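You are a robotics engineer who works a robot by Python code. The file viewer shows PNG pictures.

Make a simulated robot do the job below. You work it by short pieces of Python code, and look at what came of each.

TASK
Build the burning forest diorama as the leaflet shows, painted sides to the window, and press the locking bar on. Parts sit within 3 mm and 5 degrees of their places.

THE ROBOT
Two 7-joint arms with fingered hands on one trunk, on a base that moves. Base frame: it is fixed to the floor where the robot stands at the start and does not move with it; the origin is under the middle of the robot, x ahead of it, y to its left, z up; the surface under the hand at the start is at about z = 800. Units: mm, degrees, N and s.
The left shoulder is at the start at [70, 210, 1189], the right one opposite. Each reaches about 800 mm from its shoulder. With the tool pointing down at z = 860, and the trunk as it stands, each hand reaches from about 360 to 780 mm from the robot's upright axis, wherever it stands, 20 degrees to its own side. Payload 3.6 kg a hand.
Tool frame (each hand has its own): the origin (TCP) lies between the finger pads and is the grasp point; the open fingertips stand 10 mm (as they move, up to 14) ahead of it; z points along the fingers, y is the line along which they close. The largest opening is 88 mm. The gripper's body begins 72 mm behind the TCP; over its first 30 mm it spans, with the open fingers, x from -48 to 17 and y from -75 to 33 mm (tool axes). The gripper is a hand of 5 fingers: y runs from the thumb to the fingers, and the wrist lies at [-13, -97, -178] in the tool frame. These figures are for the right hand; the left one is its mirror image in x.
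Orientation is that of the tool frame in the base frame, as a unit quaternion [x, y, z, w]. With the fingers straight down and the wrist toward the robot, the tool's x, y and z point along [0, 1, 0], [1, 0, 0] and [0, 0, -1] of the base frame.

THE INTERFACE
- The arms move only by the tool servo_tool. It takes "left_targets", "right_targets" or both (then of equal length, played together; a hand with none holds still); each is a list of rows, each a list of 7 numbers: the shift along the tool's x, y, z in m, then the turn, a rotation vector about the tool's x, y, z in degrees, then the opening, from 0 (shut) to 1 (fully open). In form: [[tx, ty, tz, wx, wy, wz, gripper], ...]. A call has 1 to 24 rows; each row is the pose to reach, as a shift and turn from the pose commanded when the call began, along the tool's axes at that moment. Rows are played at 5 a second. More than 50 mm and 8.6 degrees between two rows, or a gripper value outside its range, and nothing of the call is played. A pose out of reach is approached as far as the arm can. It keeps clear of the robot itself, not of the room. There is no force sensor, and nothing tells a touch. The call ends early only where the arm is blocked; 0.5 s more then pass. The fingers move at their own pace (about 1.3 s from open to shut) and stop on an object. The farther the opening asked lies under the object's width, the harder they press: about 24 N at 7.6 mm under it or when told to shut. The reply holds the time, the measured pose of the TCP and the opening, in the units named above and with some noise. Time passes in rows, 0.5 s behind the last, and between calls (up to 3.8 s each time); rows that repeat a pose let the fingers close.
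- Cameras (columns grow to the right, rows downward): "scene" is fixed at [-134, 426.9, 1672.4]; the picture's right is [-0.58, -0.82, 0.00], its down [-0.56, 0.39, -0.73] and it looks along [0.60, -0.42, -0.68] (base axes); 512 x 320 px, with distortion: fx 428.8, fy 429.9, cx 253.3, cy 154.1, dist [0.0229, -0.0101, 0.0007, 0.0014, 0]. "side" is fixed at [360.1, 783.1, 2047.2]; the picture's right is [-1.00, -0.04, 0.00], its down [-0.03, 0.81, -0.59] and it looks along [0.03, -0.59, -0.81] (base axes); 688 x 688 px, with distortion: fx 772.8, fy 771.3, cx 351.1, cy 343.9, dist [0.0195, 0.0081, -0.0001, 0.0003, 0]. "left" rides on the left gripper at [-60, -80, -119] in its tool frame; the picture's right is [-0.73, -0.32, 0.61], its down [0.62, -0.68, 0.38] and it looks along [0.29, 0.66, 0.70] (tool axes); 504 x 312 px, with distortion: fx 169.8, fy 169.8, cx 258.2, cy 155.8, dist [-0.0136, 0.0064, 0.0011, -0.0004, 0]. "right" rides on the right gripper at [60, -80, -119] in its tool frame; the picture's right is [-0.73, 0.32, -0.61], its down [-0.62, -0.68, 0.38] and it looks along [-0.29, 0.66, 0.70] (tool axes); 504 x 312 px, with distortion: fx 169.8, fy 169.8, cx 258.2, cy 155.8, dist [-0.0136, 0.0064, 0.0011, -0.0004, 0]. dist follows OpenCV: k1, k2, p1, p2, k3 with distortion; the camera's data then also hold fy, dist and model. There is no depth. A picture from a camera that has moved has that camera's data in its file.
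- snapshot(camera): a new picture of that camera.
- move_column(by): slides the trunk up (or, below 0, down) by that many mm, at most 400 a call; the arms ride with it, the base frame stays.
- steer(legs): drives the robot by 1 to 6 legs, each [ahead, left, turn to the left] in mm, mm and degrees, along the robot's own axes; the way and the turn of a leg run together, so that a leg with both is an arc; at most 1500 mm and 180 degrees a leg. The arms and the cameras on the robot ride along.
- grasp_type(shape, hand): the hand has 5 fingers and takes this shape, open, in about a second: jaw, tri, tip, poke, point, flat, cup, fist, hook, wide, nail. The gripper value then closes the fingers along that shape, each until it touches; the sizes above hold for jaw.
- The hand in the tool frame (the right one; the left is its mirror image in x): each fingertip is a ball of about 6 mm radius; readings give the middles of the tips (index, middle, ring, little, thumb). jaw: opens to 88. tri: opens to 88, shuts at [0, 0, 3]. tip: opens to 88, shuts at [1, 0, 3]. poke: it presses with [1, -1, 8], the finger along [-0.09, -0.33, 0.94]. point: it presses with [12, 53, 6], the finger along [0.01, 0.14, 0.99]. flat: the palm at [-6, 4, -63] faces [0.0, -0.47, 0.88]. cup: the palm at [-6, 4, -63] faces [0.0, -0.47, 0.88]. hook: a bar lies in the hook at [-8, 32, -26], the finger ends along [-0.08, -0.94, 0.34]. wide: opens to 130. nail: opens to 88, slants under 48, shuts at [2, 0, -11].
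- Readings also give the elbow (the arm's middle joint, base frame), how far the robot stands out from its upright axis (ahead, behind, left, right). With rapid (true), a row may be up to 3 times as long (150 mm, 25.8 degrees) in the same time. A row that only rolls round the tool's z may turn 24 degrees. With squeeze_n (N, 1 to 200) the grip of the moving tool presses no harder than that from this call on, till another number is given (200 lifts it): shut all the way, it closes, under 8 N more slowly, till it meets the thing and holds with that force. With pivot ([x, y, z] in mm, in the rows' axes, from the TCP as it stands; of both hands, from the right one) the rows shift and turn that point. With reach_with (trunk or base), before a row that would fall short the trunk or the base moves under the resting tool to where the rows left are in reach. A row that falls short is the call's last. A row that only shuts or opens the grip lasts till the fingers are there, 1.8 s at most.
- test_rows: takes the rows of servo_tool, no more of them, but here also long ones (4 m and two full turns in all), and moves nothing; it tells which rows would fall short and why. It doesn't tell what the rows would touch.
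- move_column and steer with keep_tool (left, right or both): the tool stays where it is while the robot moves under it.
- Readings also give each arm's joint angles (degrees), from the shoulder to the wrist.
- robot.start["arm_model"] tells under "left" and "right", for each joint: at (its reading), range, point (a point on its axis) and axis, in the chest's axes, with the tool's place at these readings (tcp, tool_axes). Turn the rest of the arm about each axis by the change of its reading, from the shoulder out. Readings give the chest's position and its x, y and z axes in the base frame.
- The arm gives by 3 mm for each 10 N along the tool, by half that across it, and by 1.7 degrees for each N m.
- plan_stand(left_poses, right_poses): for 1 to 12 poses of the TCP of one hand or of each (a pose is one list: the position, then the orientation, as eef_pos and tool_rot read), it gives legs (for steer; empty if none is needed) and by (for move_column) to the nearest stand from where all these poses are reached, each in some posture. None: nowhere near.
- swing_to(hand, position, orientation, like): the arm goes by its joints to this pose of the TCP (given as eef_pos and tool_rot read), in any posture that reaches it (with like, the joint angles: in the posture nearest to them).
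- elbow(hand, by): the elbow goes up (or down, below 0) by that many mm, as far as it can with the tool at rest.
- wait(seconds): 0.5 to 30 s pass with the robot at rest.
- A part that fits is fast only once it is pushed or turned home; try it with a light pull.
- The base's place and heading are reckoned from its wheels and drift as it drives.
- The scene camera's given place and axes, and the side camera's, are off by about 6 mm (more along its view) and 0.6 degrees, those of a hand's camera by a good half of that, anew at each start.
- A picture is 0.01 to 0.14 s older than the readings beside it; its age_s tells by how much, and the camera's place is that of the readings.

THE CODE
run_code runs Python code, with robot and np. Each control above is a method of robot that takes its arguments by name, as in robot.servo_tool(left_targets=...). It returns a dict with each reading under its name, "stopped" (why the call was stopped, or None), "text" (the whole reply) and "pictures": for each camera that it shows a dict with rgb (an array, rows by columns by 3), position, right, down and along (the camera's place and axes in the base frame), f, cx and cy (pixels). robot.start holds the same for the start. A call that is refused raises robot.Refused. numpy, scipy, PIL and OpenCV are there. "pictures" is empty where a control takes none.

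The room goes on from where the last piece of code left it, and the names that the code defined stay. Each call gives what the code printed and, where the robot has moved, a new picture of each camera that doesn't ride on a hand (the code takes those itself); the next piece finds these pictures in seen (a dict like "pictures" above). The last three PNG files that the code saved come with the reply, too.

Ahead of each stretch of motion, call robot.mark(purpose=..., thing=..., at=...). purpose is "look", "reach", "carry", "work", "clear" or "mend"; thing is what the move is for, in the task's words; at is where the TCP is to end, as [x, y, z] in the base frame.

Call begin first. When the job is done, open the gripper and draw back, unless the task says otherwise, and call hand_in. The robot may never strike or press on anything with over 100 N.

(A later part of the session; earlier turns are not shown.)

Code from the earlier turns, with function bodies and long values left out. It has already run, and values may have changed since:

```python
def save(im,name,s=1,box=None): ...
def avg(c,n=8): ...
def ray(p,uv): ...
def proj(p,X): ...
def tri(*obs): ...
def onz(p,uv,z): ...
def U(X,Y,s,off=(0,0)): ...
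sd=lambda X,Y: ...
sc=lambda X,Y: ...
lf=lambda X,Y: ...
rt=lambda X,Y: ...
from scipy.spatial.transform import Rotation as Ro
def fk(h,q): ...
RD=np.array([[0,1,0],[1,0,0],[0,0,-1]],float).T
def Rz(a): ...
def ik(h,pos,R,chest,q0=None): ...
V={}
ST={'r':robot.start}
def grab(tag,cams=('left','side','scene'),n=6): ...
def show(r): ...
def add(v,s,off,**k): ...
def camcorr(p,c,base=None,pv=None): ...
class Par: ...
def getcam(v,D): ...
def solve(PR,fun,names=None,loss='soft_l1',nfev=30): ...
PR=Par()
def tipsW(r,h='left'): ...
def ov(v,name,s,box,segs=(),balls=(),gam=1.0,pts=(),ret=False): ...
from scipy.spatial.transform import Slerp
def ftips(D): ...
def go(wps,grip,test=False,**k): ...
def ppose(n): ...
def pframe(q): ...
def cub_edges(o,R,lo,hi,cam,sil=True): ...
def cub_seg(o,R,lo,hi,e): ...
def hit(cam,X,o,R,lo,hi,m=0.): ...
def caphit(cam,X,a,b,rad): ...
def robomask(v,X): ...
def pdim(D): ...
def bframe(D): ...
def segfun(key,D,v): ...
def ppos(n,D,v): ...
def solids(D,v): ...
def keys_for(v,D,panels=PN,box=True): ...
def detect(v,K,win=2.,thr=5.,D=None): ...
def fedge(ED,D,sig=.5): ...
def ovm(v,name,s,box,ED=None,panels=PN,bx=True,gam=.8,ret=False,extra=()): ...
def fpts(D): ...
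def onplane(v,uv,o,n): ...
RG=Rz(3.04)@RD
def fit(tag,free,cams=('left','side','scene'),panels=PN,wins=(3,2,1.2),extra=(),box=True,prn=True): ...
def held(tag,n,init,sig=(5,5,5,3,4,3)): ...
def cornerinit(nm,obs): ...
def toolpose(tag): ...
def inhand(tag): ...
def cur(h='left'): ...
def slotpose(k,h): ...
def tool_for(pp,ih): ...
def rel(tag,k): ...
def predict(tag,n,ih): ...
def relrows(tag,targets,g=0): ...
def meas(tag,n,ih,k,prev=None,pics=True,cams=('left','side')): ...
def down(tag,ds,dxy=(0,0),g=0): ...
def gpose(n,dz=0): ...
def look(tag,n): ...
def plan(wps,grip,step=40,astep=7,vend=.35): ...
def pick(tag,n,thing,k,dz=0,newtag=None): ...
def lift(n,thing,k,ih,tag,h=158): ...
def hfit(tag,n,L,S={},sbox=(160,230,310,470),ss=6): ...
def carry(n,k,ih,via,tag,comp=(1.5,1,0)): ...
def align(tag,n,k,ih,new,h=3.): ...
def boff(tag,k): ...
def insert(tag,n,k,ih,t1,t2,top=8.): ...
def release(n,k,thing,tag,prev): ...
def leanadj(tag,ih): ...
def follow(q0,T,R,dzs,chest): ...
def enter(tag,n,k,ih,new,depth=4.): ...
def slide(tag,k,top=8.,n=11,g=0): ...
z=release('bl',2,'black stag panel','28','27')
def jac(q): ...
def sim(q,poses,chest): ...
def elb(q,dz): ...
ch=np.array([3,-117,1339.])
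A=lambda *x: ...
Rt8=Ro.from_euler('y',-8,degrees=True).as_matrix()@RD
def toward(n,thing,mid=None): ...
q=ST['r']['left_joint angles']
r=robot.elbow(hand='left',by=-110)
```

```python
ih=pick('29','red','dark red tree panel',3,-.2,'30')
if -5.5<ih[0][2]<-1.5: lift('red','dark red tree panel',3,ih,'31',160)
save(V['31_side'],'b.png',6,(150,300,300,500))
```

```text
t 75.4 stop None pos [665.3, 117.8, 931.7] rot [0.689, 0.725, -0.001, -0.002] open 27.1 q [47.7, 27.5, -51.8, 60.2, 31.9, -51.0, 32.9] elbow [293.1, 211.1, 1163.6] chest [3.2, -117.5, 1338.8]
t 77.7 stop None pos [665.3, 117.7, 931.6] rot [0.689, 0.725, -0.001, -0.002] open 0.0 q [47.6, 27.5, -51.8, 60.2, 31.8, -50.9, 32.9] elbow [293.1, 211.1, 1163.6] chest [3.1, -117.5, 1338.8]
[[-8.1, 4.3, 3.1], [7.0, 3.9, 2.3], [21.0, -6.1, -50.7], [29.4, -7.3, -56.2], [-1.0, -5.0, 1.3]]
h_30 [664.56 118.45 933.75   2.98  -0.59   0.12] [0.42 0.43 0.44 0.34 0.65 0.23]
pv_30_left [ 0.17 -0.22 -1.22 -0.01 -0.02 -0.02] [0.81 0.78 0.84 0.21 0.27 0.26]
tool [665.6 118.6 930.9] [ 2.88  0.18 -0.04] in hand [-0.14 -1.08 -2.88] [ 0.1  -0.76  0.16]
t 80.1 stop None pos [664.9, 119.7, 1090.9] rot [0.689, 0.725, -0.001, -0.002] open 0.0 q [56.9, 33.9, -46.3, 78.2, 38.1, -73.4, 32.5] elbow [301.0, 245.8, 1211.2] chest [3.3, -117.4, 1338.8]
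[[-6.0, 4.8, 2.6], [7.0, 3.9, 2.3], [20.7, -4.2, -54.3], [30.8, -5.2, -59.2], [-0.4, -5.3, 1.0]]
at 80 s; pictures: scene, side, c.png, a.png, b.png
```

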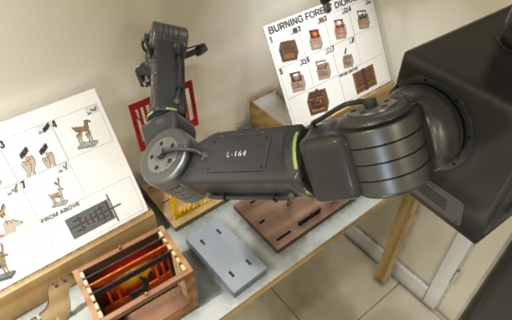

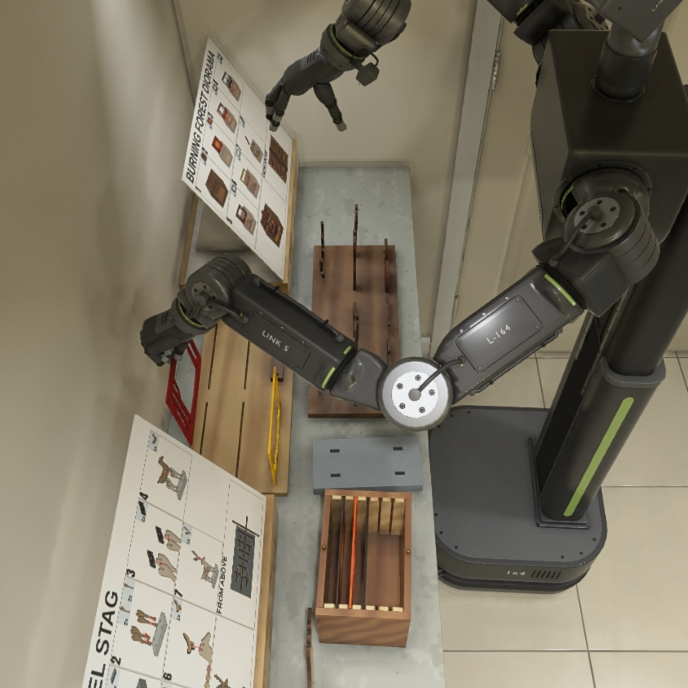

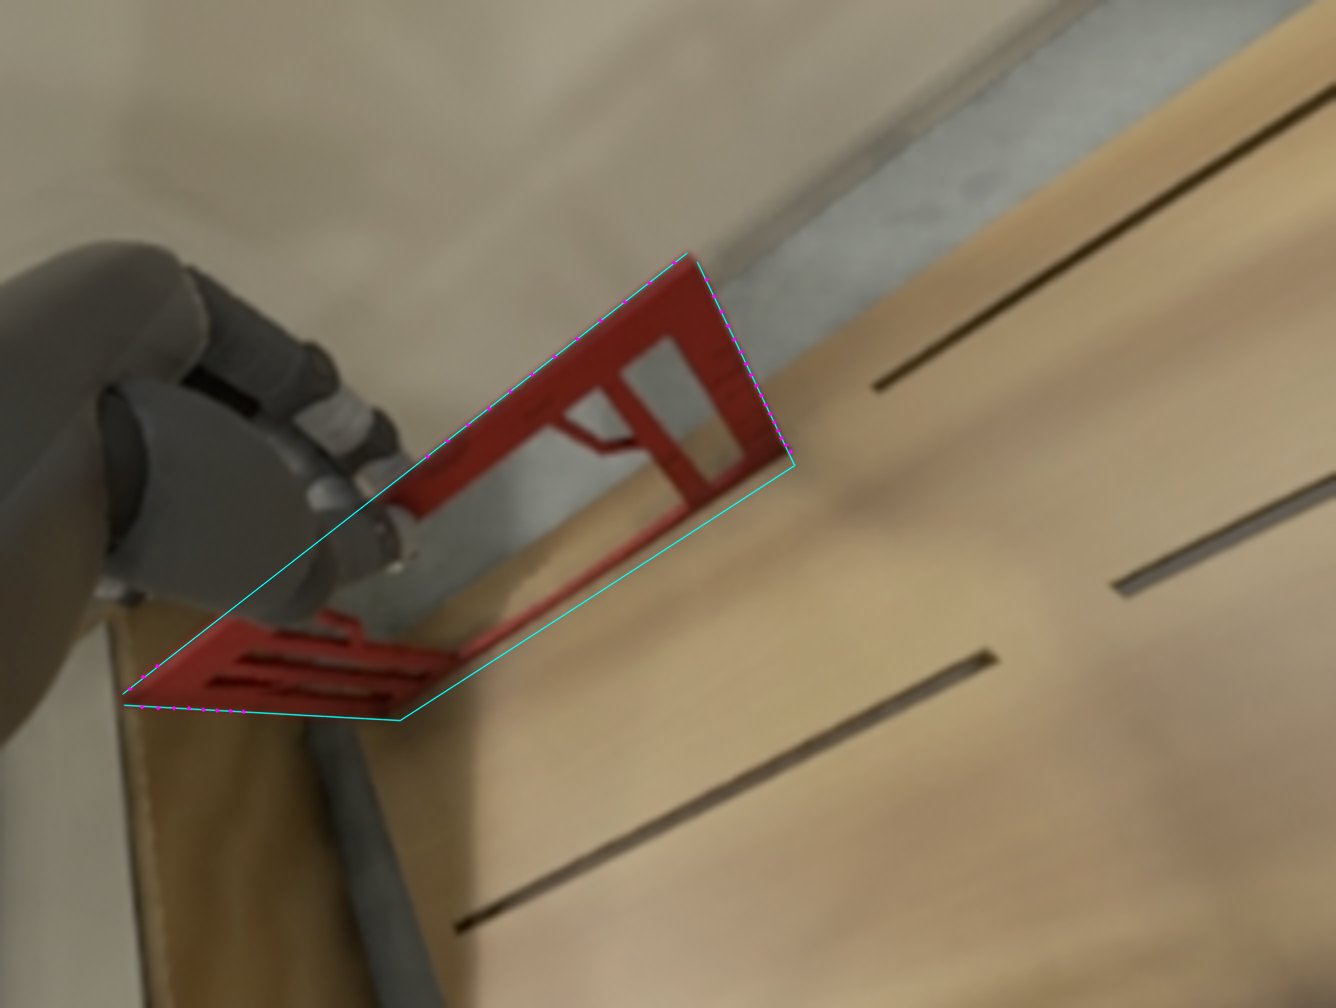

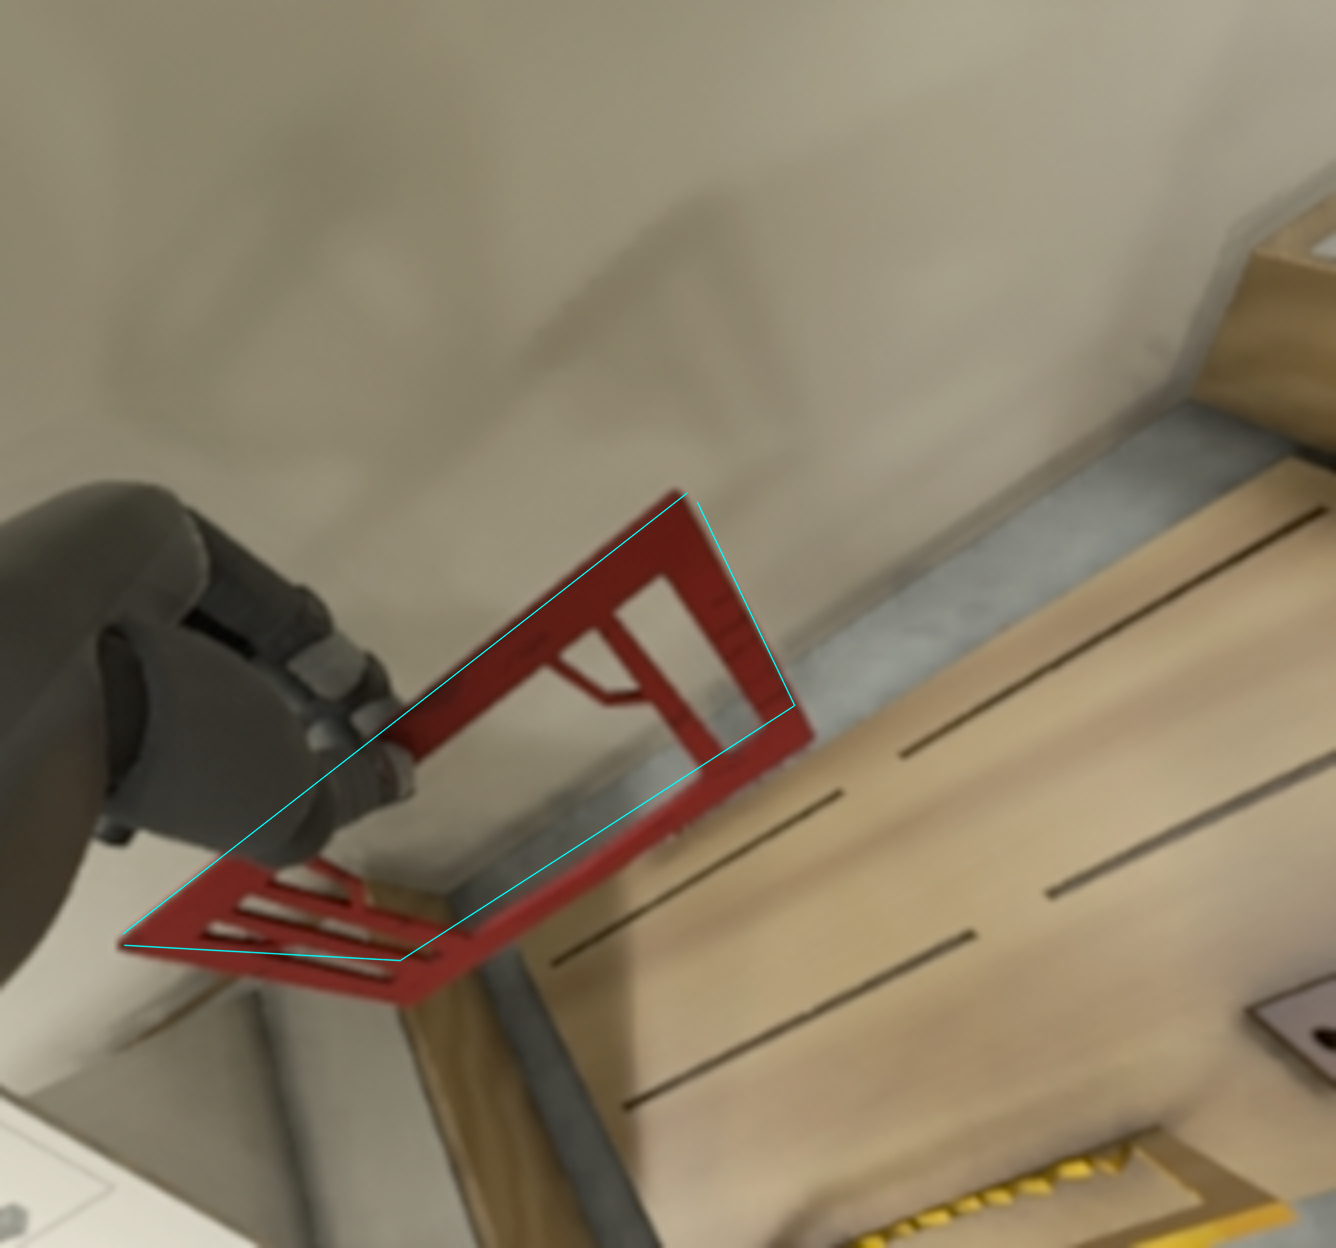

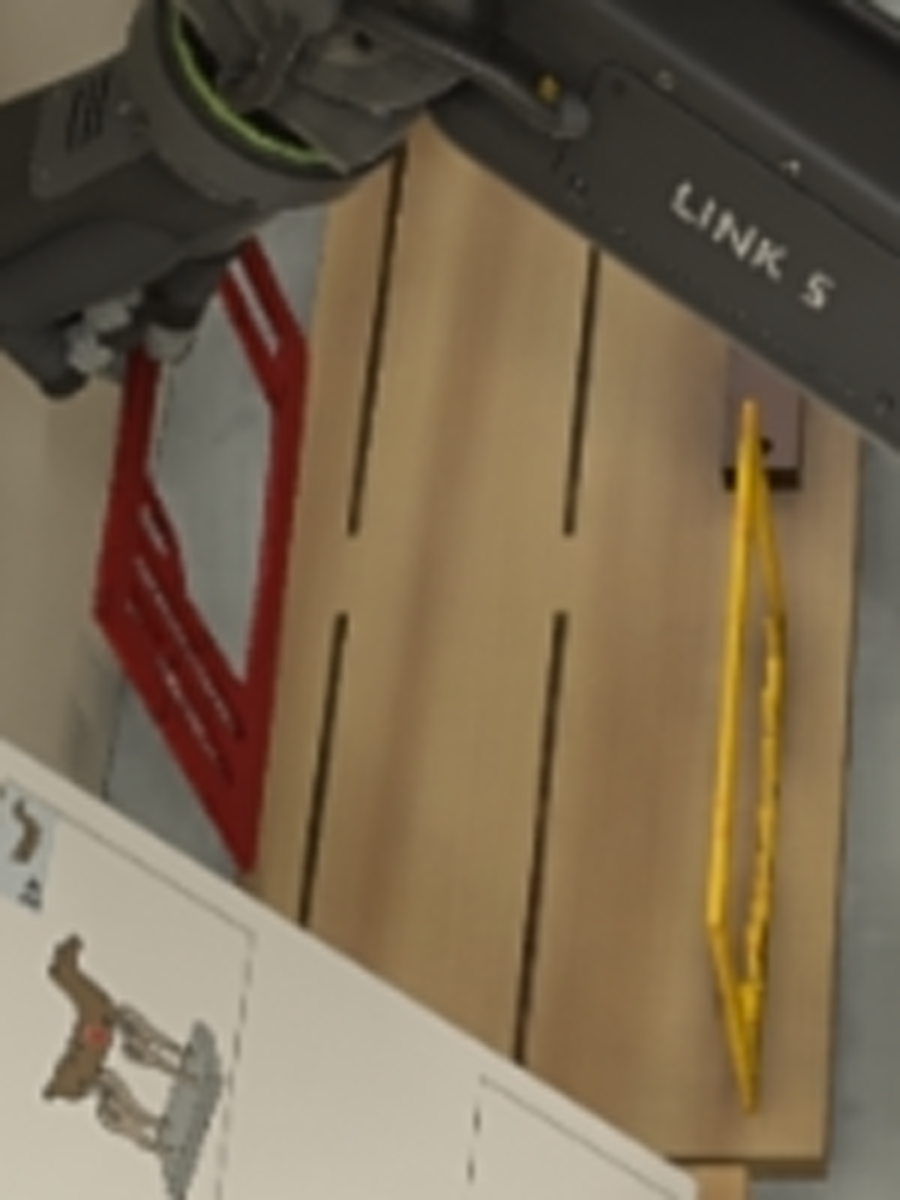

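```python
ih=hfit('31','red',dict(TR=(680,490),BR=(815,737),BL=(405,1008),TL=(117,945)),dict(TL=(98,612),BL=(248,875),BR=(305,350)),sbox=(150,300,300,500))
ovm('31_left','c.png',4,(170,0,504,312),panels=['red'],bx=False)
def carry(n,k,ih,via,tag,comp=(1.5,1,0),h=9):
    Tt,Rt=tool_for(slotpose(k,h),ih);Tt=Tt+comp
    wps=[(np.array(via,float),Rt),(Tt+[10,-30,13],Rt),(Tt,Rt)]
    rows=plan(wps,0,step=34);t=robot.test_rows(left_targets=rows)['text'];print(len(rows),t[:300])
    if not t.startswith('every'): return
    r=robot.servo_tool(left_targets=rows);show(r);print(r['left_fingertips'])
    return meas(tag,n,ih,k)
ih=carry('red',3,leanadj('31',ih),(490,165,1098),'32',(1,-.5,0))
```

```text
[ 664.6  119.7 1093.     4.7    6.6    1.1] [168.90060221 128.26885842   2.95      ]
h_31 [ 665.14  120.11 1093.36    4.7     6.41    1.15] [0.31 0.4  0.59 0.17 0.13 0.17]
pv_31_left [ 0.15 -0.23  1.06  0.23 -0.02 -0.11] [0.64 0.58 0.53 0.11 0.14 0.14]
tool [ 665.1  119.8 1090.4] [2.82 0.28 0.2 ] in hand [ 0.37  0.02 -3.01] [1.85 6.14 0.94]
17 every row is in reach
left fingertips at the last pose, as now bent (base frame): [[351.0, 344.0, 1078.0], [351.0, 357.0, 1079.0], [336.0, 373.0, 1134.0], [335.0, 383.0, 1138.0], [341.0, 351.0, 1079.0]]
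t 84.0 stop None pos [347.4, 350.2, 1080.7] rot [0.717, 0.694, 0.042, 0.052] open 0.0 q [33.5, 118.5, -73.8, 124.7, 29.6, -5.7, 67.4] elbow [13.2, 375.8, 1442.4] chest [1.5, -117.2, 1336.2]
[[-9.8, 3.5, 2.6], [7.4, 5.6, 3.2], [21.0, -3.0, -54.4], [31.0, -5.3, -59.5], [-0.4, -5.3, 1.0]]
h_32 [ 347.32  355.04 1080.89    0.33   -1.54   -2.2 ] [0.33 0.39 0.5  0.22 0.13 0.28]
pv_32_left [-1.62 -1.8   0.64  0.53 -0.03 -0.07] [0.36 0.41 0.27 0.08 0.07 0.03]
tool [ 347.2  348.7 1081.6] [-2.02 -7.66 -0.26] in hand [ 6.39 -0.2   0.62] [ 2.39  6.1  -1.62]
BL [ 4.91 -3.95  4.53]  BR [ 6.37 -3.82 11.  ]  Bmid [ 5.64 -3.89  7.77]  Tmid [  2.14   0.99 135.9 ]
at 84 s; pictures: scene, side, c.png, a.png, b.png
```

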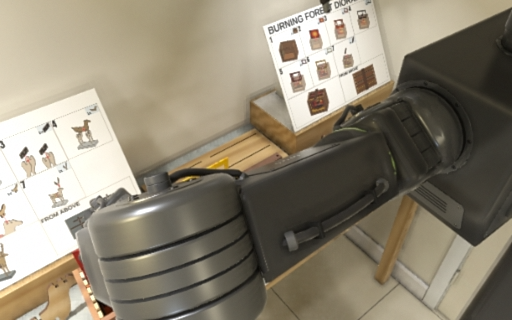

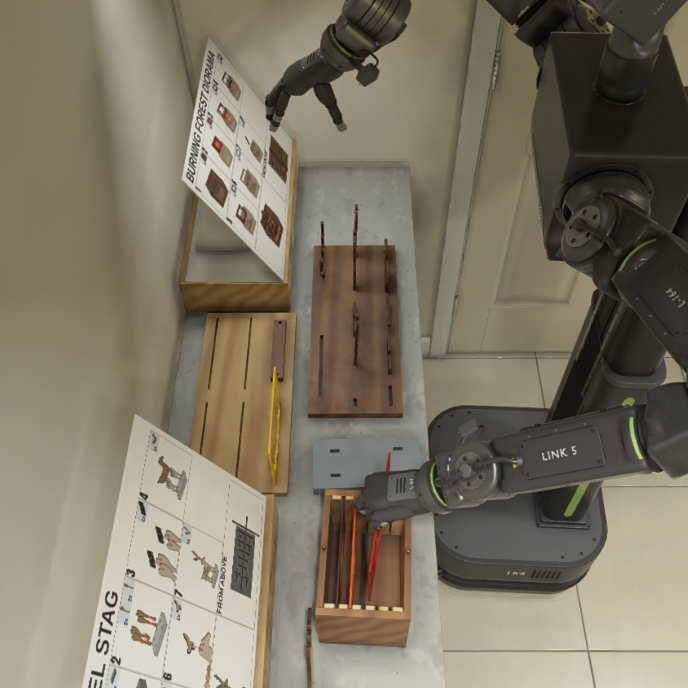

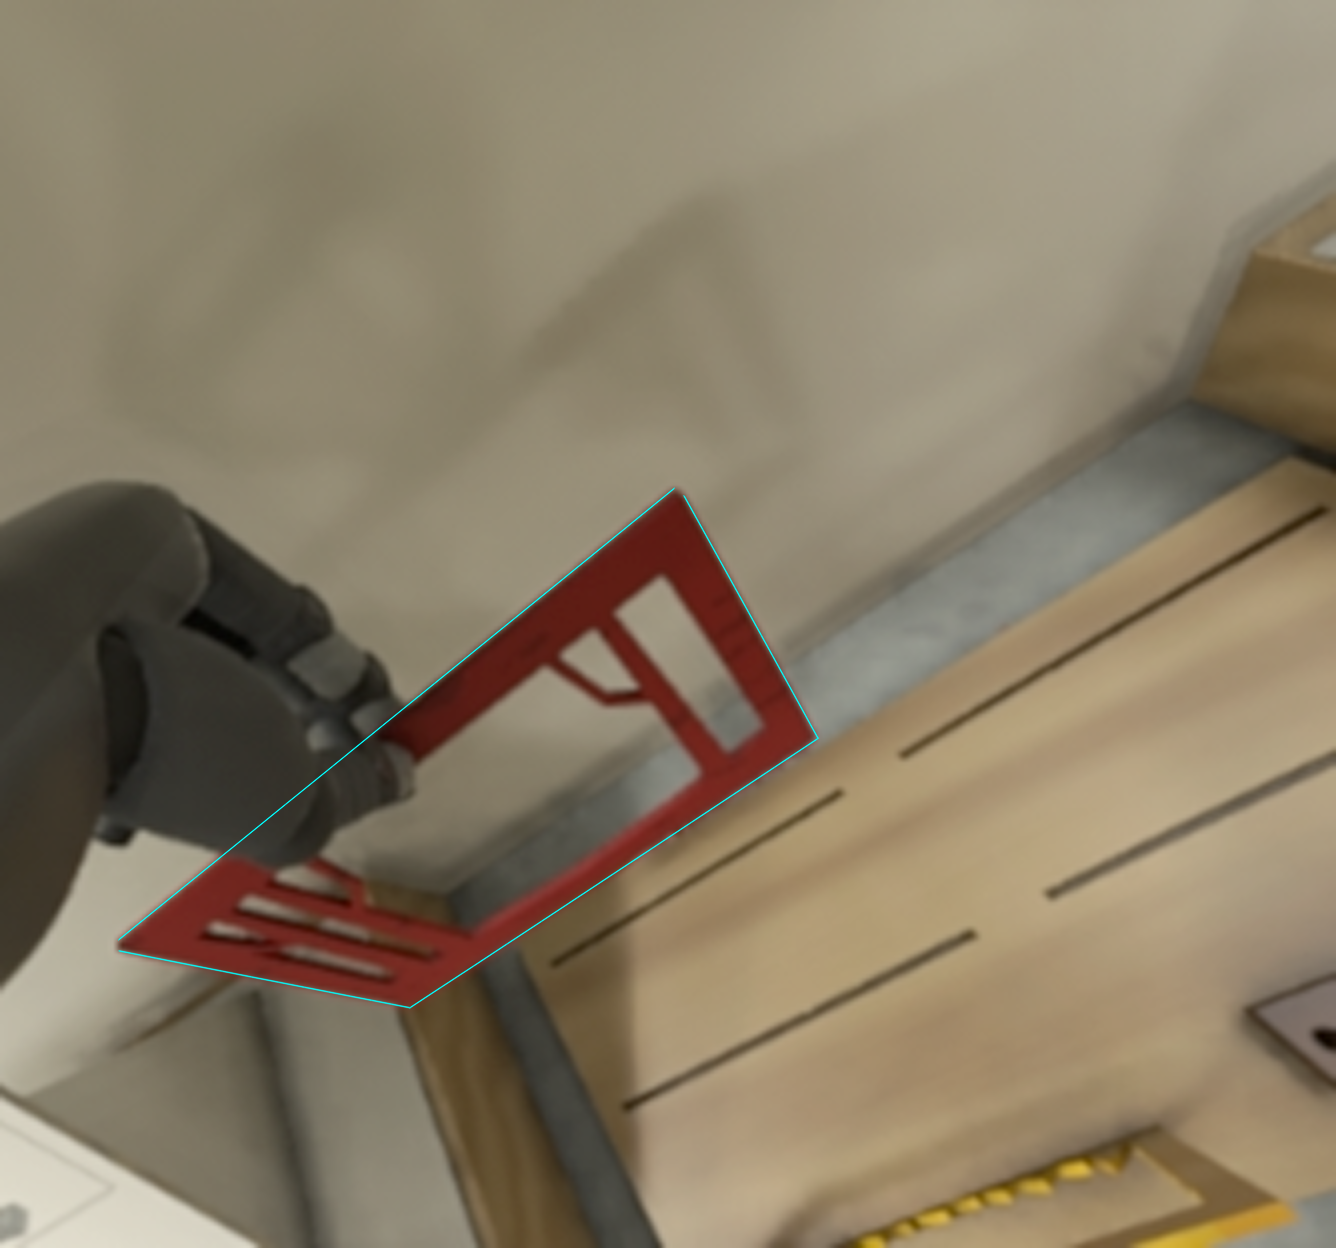

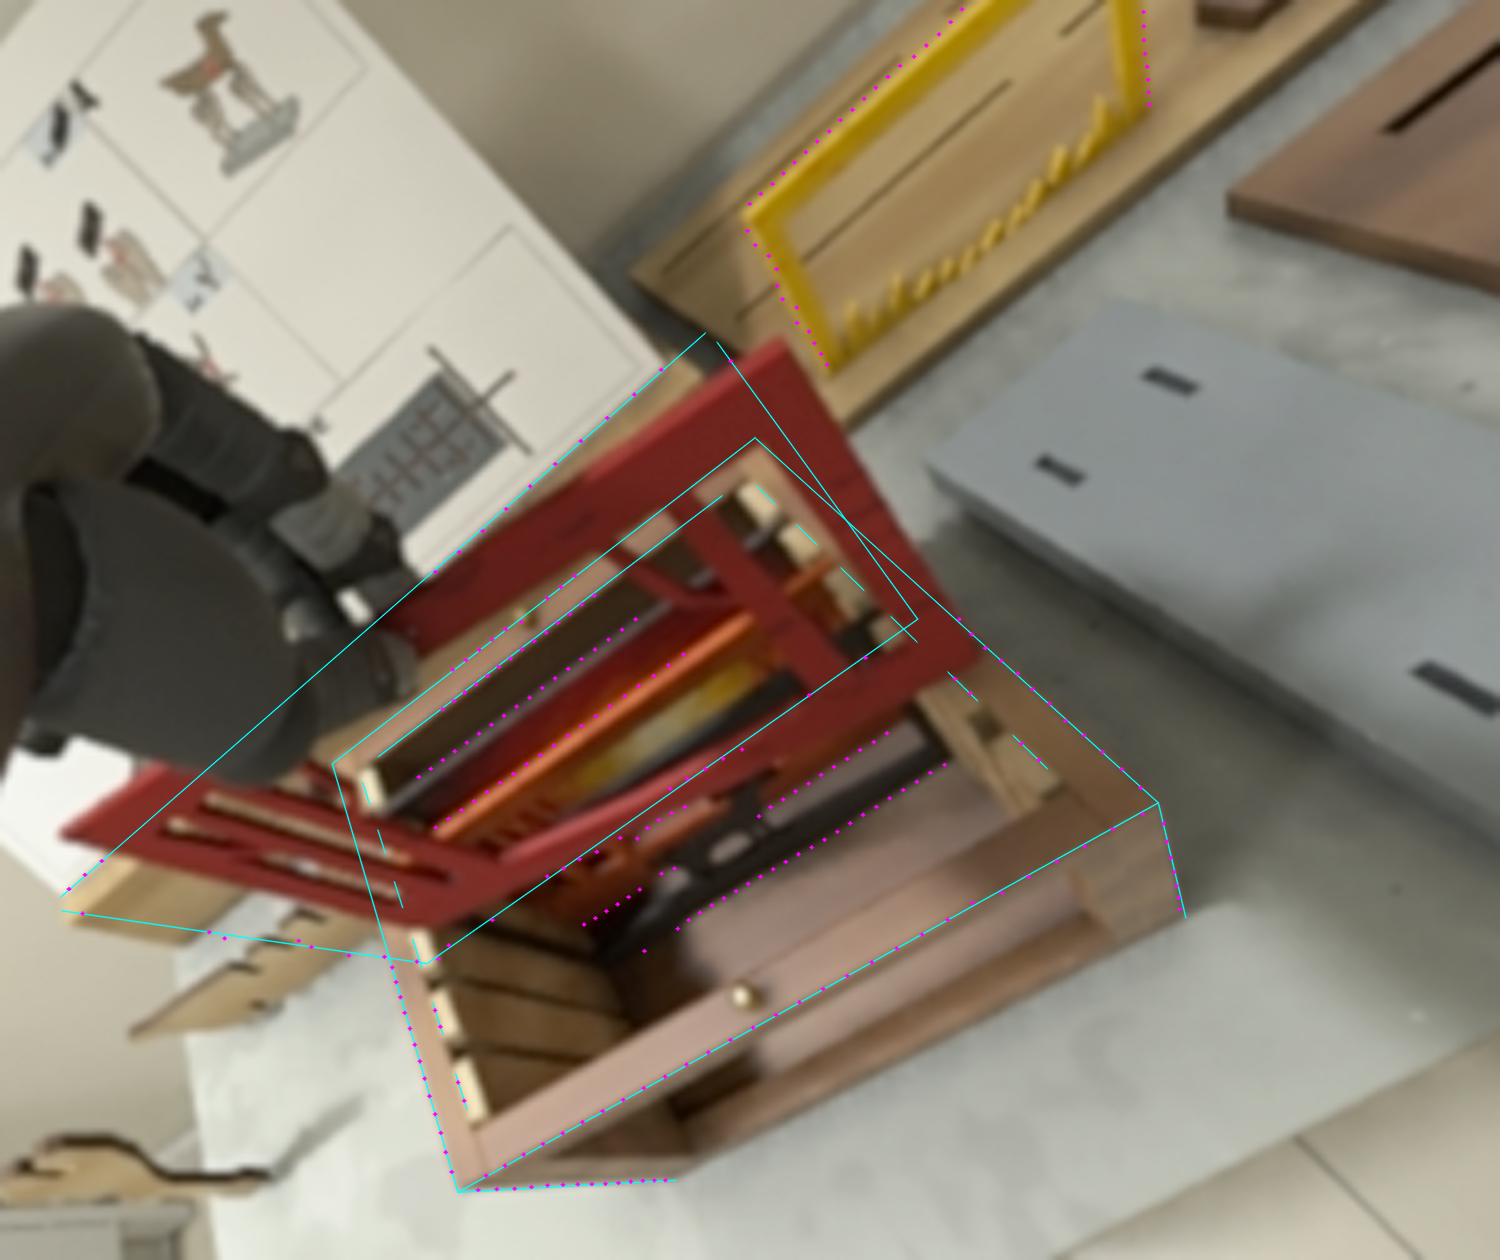

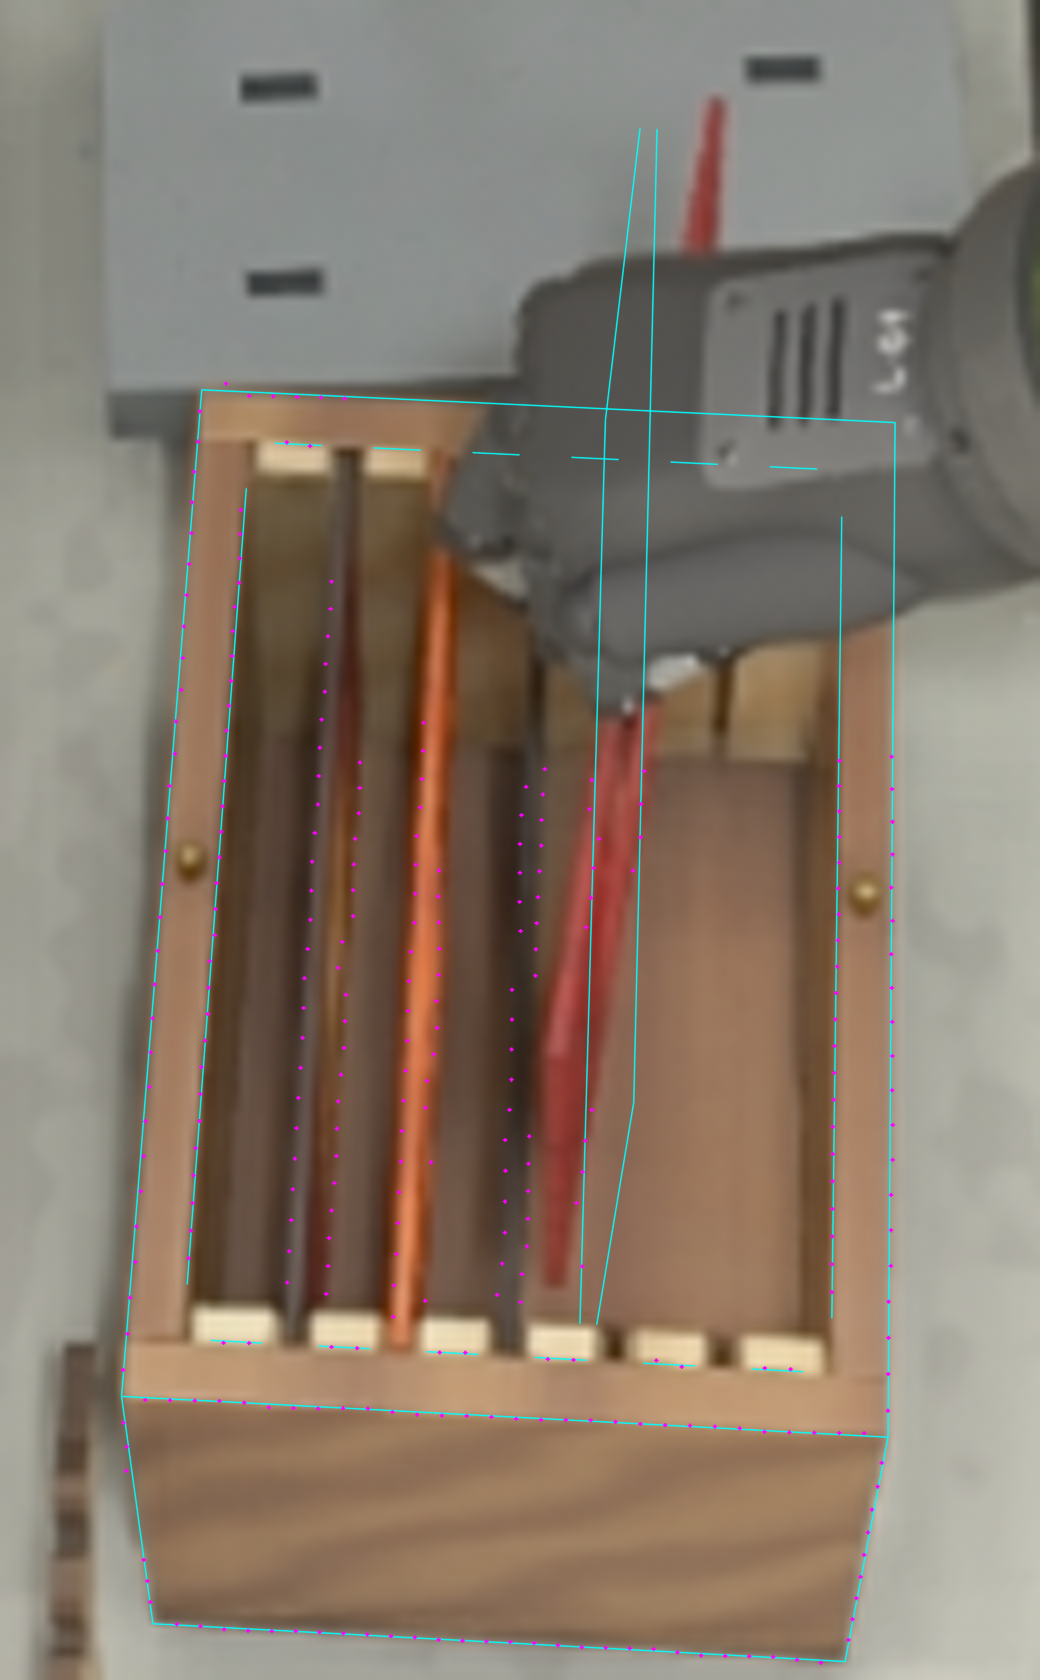

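```python
def refit(tag,n,k,L,S):
    T,R=toolpose(tag);PR.v['h_'+tag][:3]=T+[0,0,3]
    PR.prior['h_'+tag]=(PR.v['h_'+tag].copy(),np.array([6,6,6,10,10,8.]))
    cornerinit('h_'+tag,[(tag+'_left',c,U(*xy,5,(190,60))) for c,xy in L.items()]+[(tag+'_side',c,U(*xy,8,(300,440))) for c,xy in S.items()])
    ED=fit(tag,['h_'+tag],cams=('left','side'),wins=(2,1.2,1.));ih=inhand(tag);rel(tag,k)
    ovm(tag+'_left','a.png',5,(190,60,490,312),ED,panels=[n]);ovm(tag+'_side','b.png',8,(300,440,430,650),ED,panels=[n]);return ih
ih=refit('32','red',3,dict(TR=(782,340),BR=(982,660),BL=(425,930),TL=(58,835)),dict(TR=(716,98),TL=(555,1055),BL=(555,1287)))
```

```text
[ 346.9  349.6 1084.6   -7.7    0.9   -1.7] [168.90491629 128.32935388   2.95      ]
h_32 [ 347.22  349.43 1084.19   -7.66    0.65   -1.76] [0.17 0.33 0.4  0.1  0.09 0.18]
pv_32_left [-1.39 -1.52  0.69  0.47  0.01 -0.07] [0.32 0.41 0.26 0.08 0.06 0.03]
tool [ 347.4  348.8 1081.5] [-2.01 -7.63 -0.32] in hand [ 0.59  0.19 -2.71] [-5.66  8.27 -2.2 ]
BL [11.   -9.09  8.34]  BR [-10.79  -7.6   13.53]  Bmid [ 0.1  -8.34 10.94]  Tmid [  2.06  -4.63 139.2 ]
at 84 s; pictures: a.png, b.png
```

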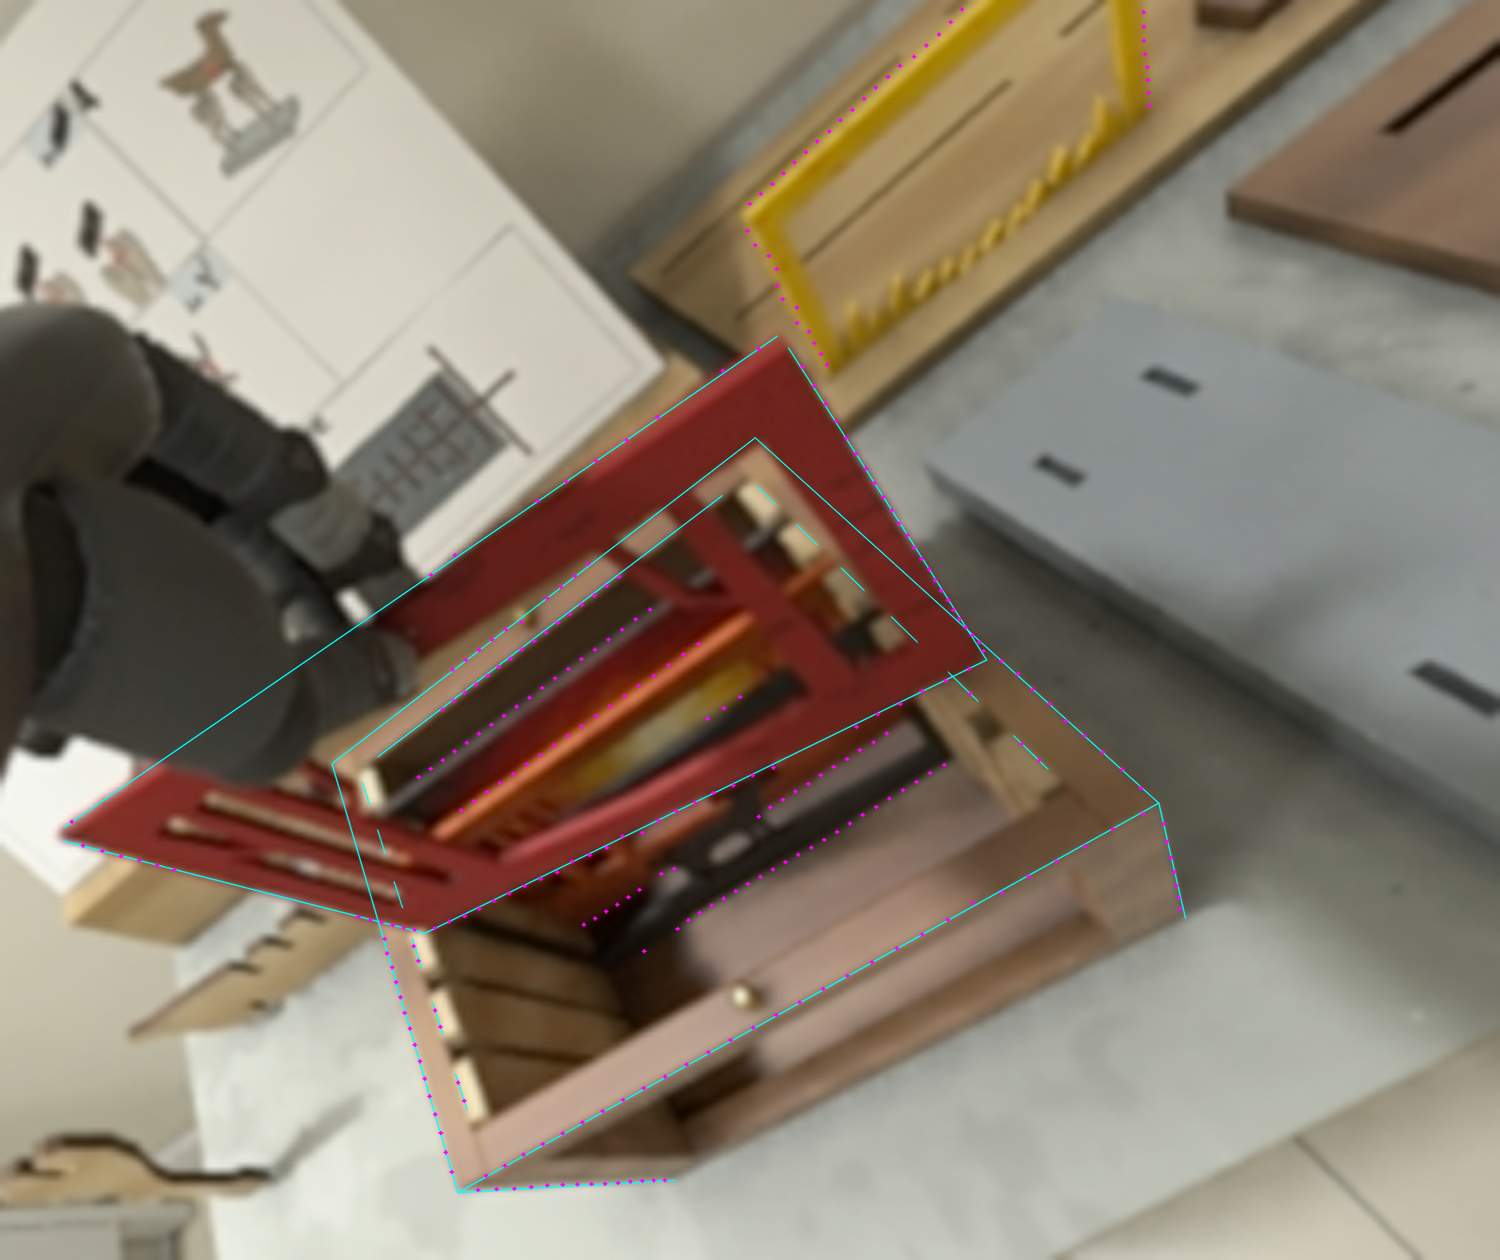

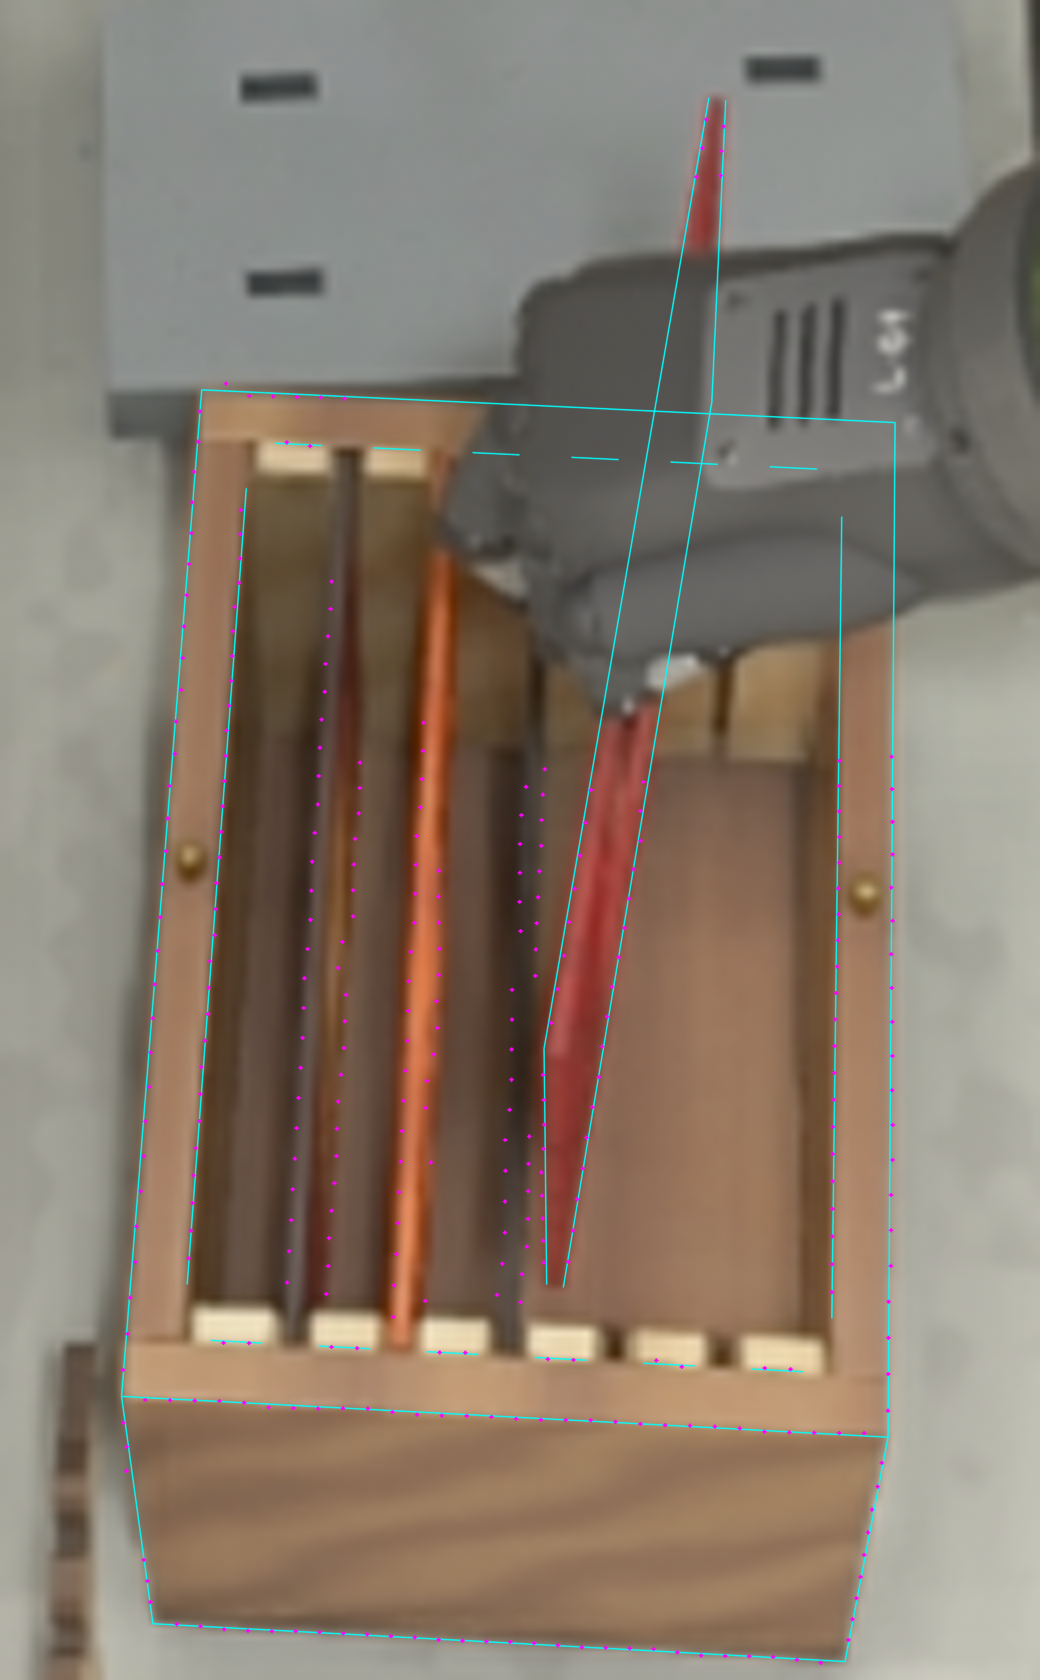

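```python
def align(tag,n,k,ih,new,h=6.):
    q=PR.v['h_'+tag];a,Q=ih;Q=Q@Ro.from_euler('y',.17*q[4],degrees=True).as_matrix()
    T,R=toolpose(tag);Tt,Rt=tool_for(slotpose(k,h),(a,Q));S=Slerp([0,1],Ro.from_matrix([R,Rt]))
    big=np.degrees(Ro.from_matrix(R.T@Rt).magnitude())>2.5
    ts=[.3,.65,.9,1] if big else [.6,1]
    r=robot.servo_tool(left_targets=relrows(tag,[(T+(Tt-T)*[t,t,t*t],S(t).as_matrix()) for t in ts]));show(r);print(r['left_fingertips'])
    return meas(new,n,(a,Q),k,tag)
ih=align('32','red',3,ih,'33')
```

```text
t 85.2 stop None pos [344.6, 356.2, 1076.7] rot [0.671, 0.738, 0.061, 0.043] open 0.0 q [45.4, 117.2, -82.4, 127.7, 25.3, -16.5, 71.6] elbow [-9.8, 378.9, 1421.4] chest [1.5, -117.2, 1336.2]
[[-9.8, 3.5, 2.6], [7.4, 5.6, 3.2], [21.0, -3.0, -54.4], [31.0, -5.3, -59.5], [-0.4, -5.3, 1.0]]
h_33 [ 344.72  355.35 1080.25   -0.19   -0.02    0.19] [0.15 0.28 0.38 0.09 0.1  0.16]
pv_33_left [-0.78 -2.7   0.47  0.34 -0.04 -0.1 ] [0.29 0.32 0.25 0.06 0.06 0.03]
tool [ 345.   355.  1077.3] [ 5.14 -8.56  1.42] in hand [ 0.44  0.19 -2.99] [-5.6   8.37 -2.03]
BL [-0.48  1.72  7.21]  BR [-0.37  1.72  6.64]  Bmid [-0.42  1.72  6.92]  Tmid [ -0.46   1.29 135.25]
at 85 s; pictures: scene, side, a.png, b.png
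```

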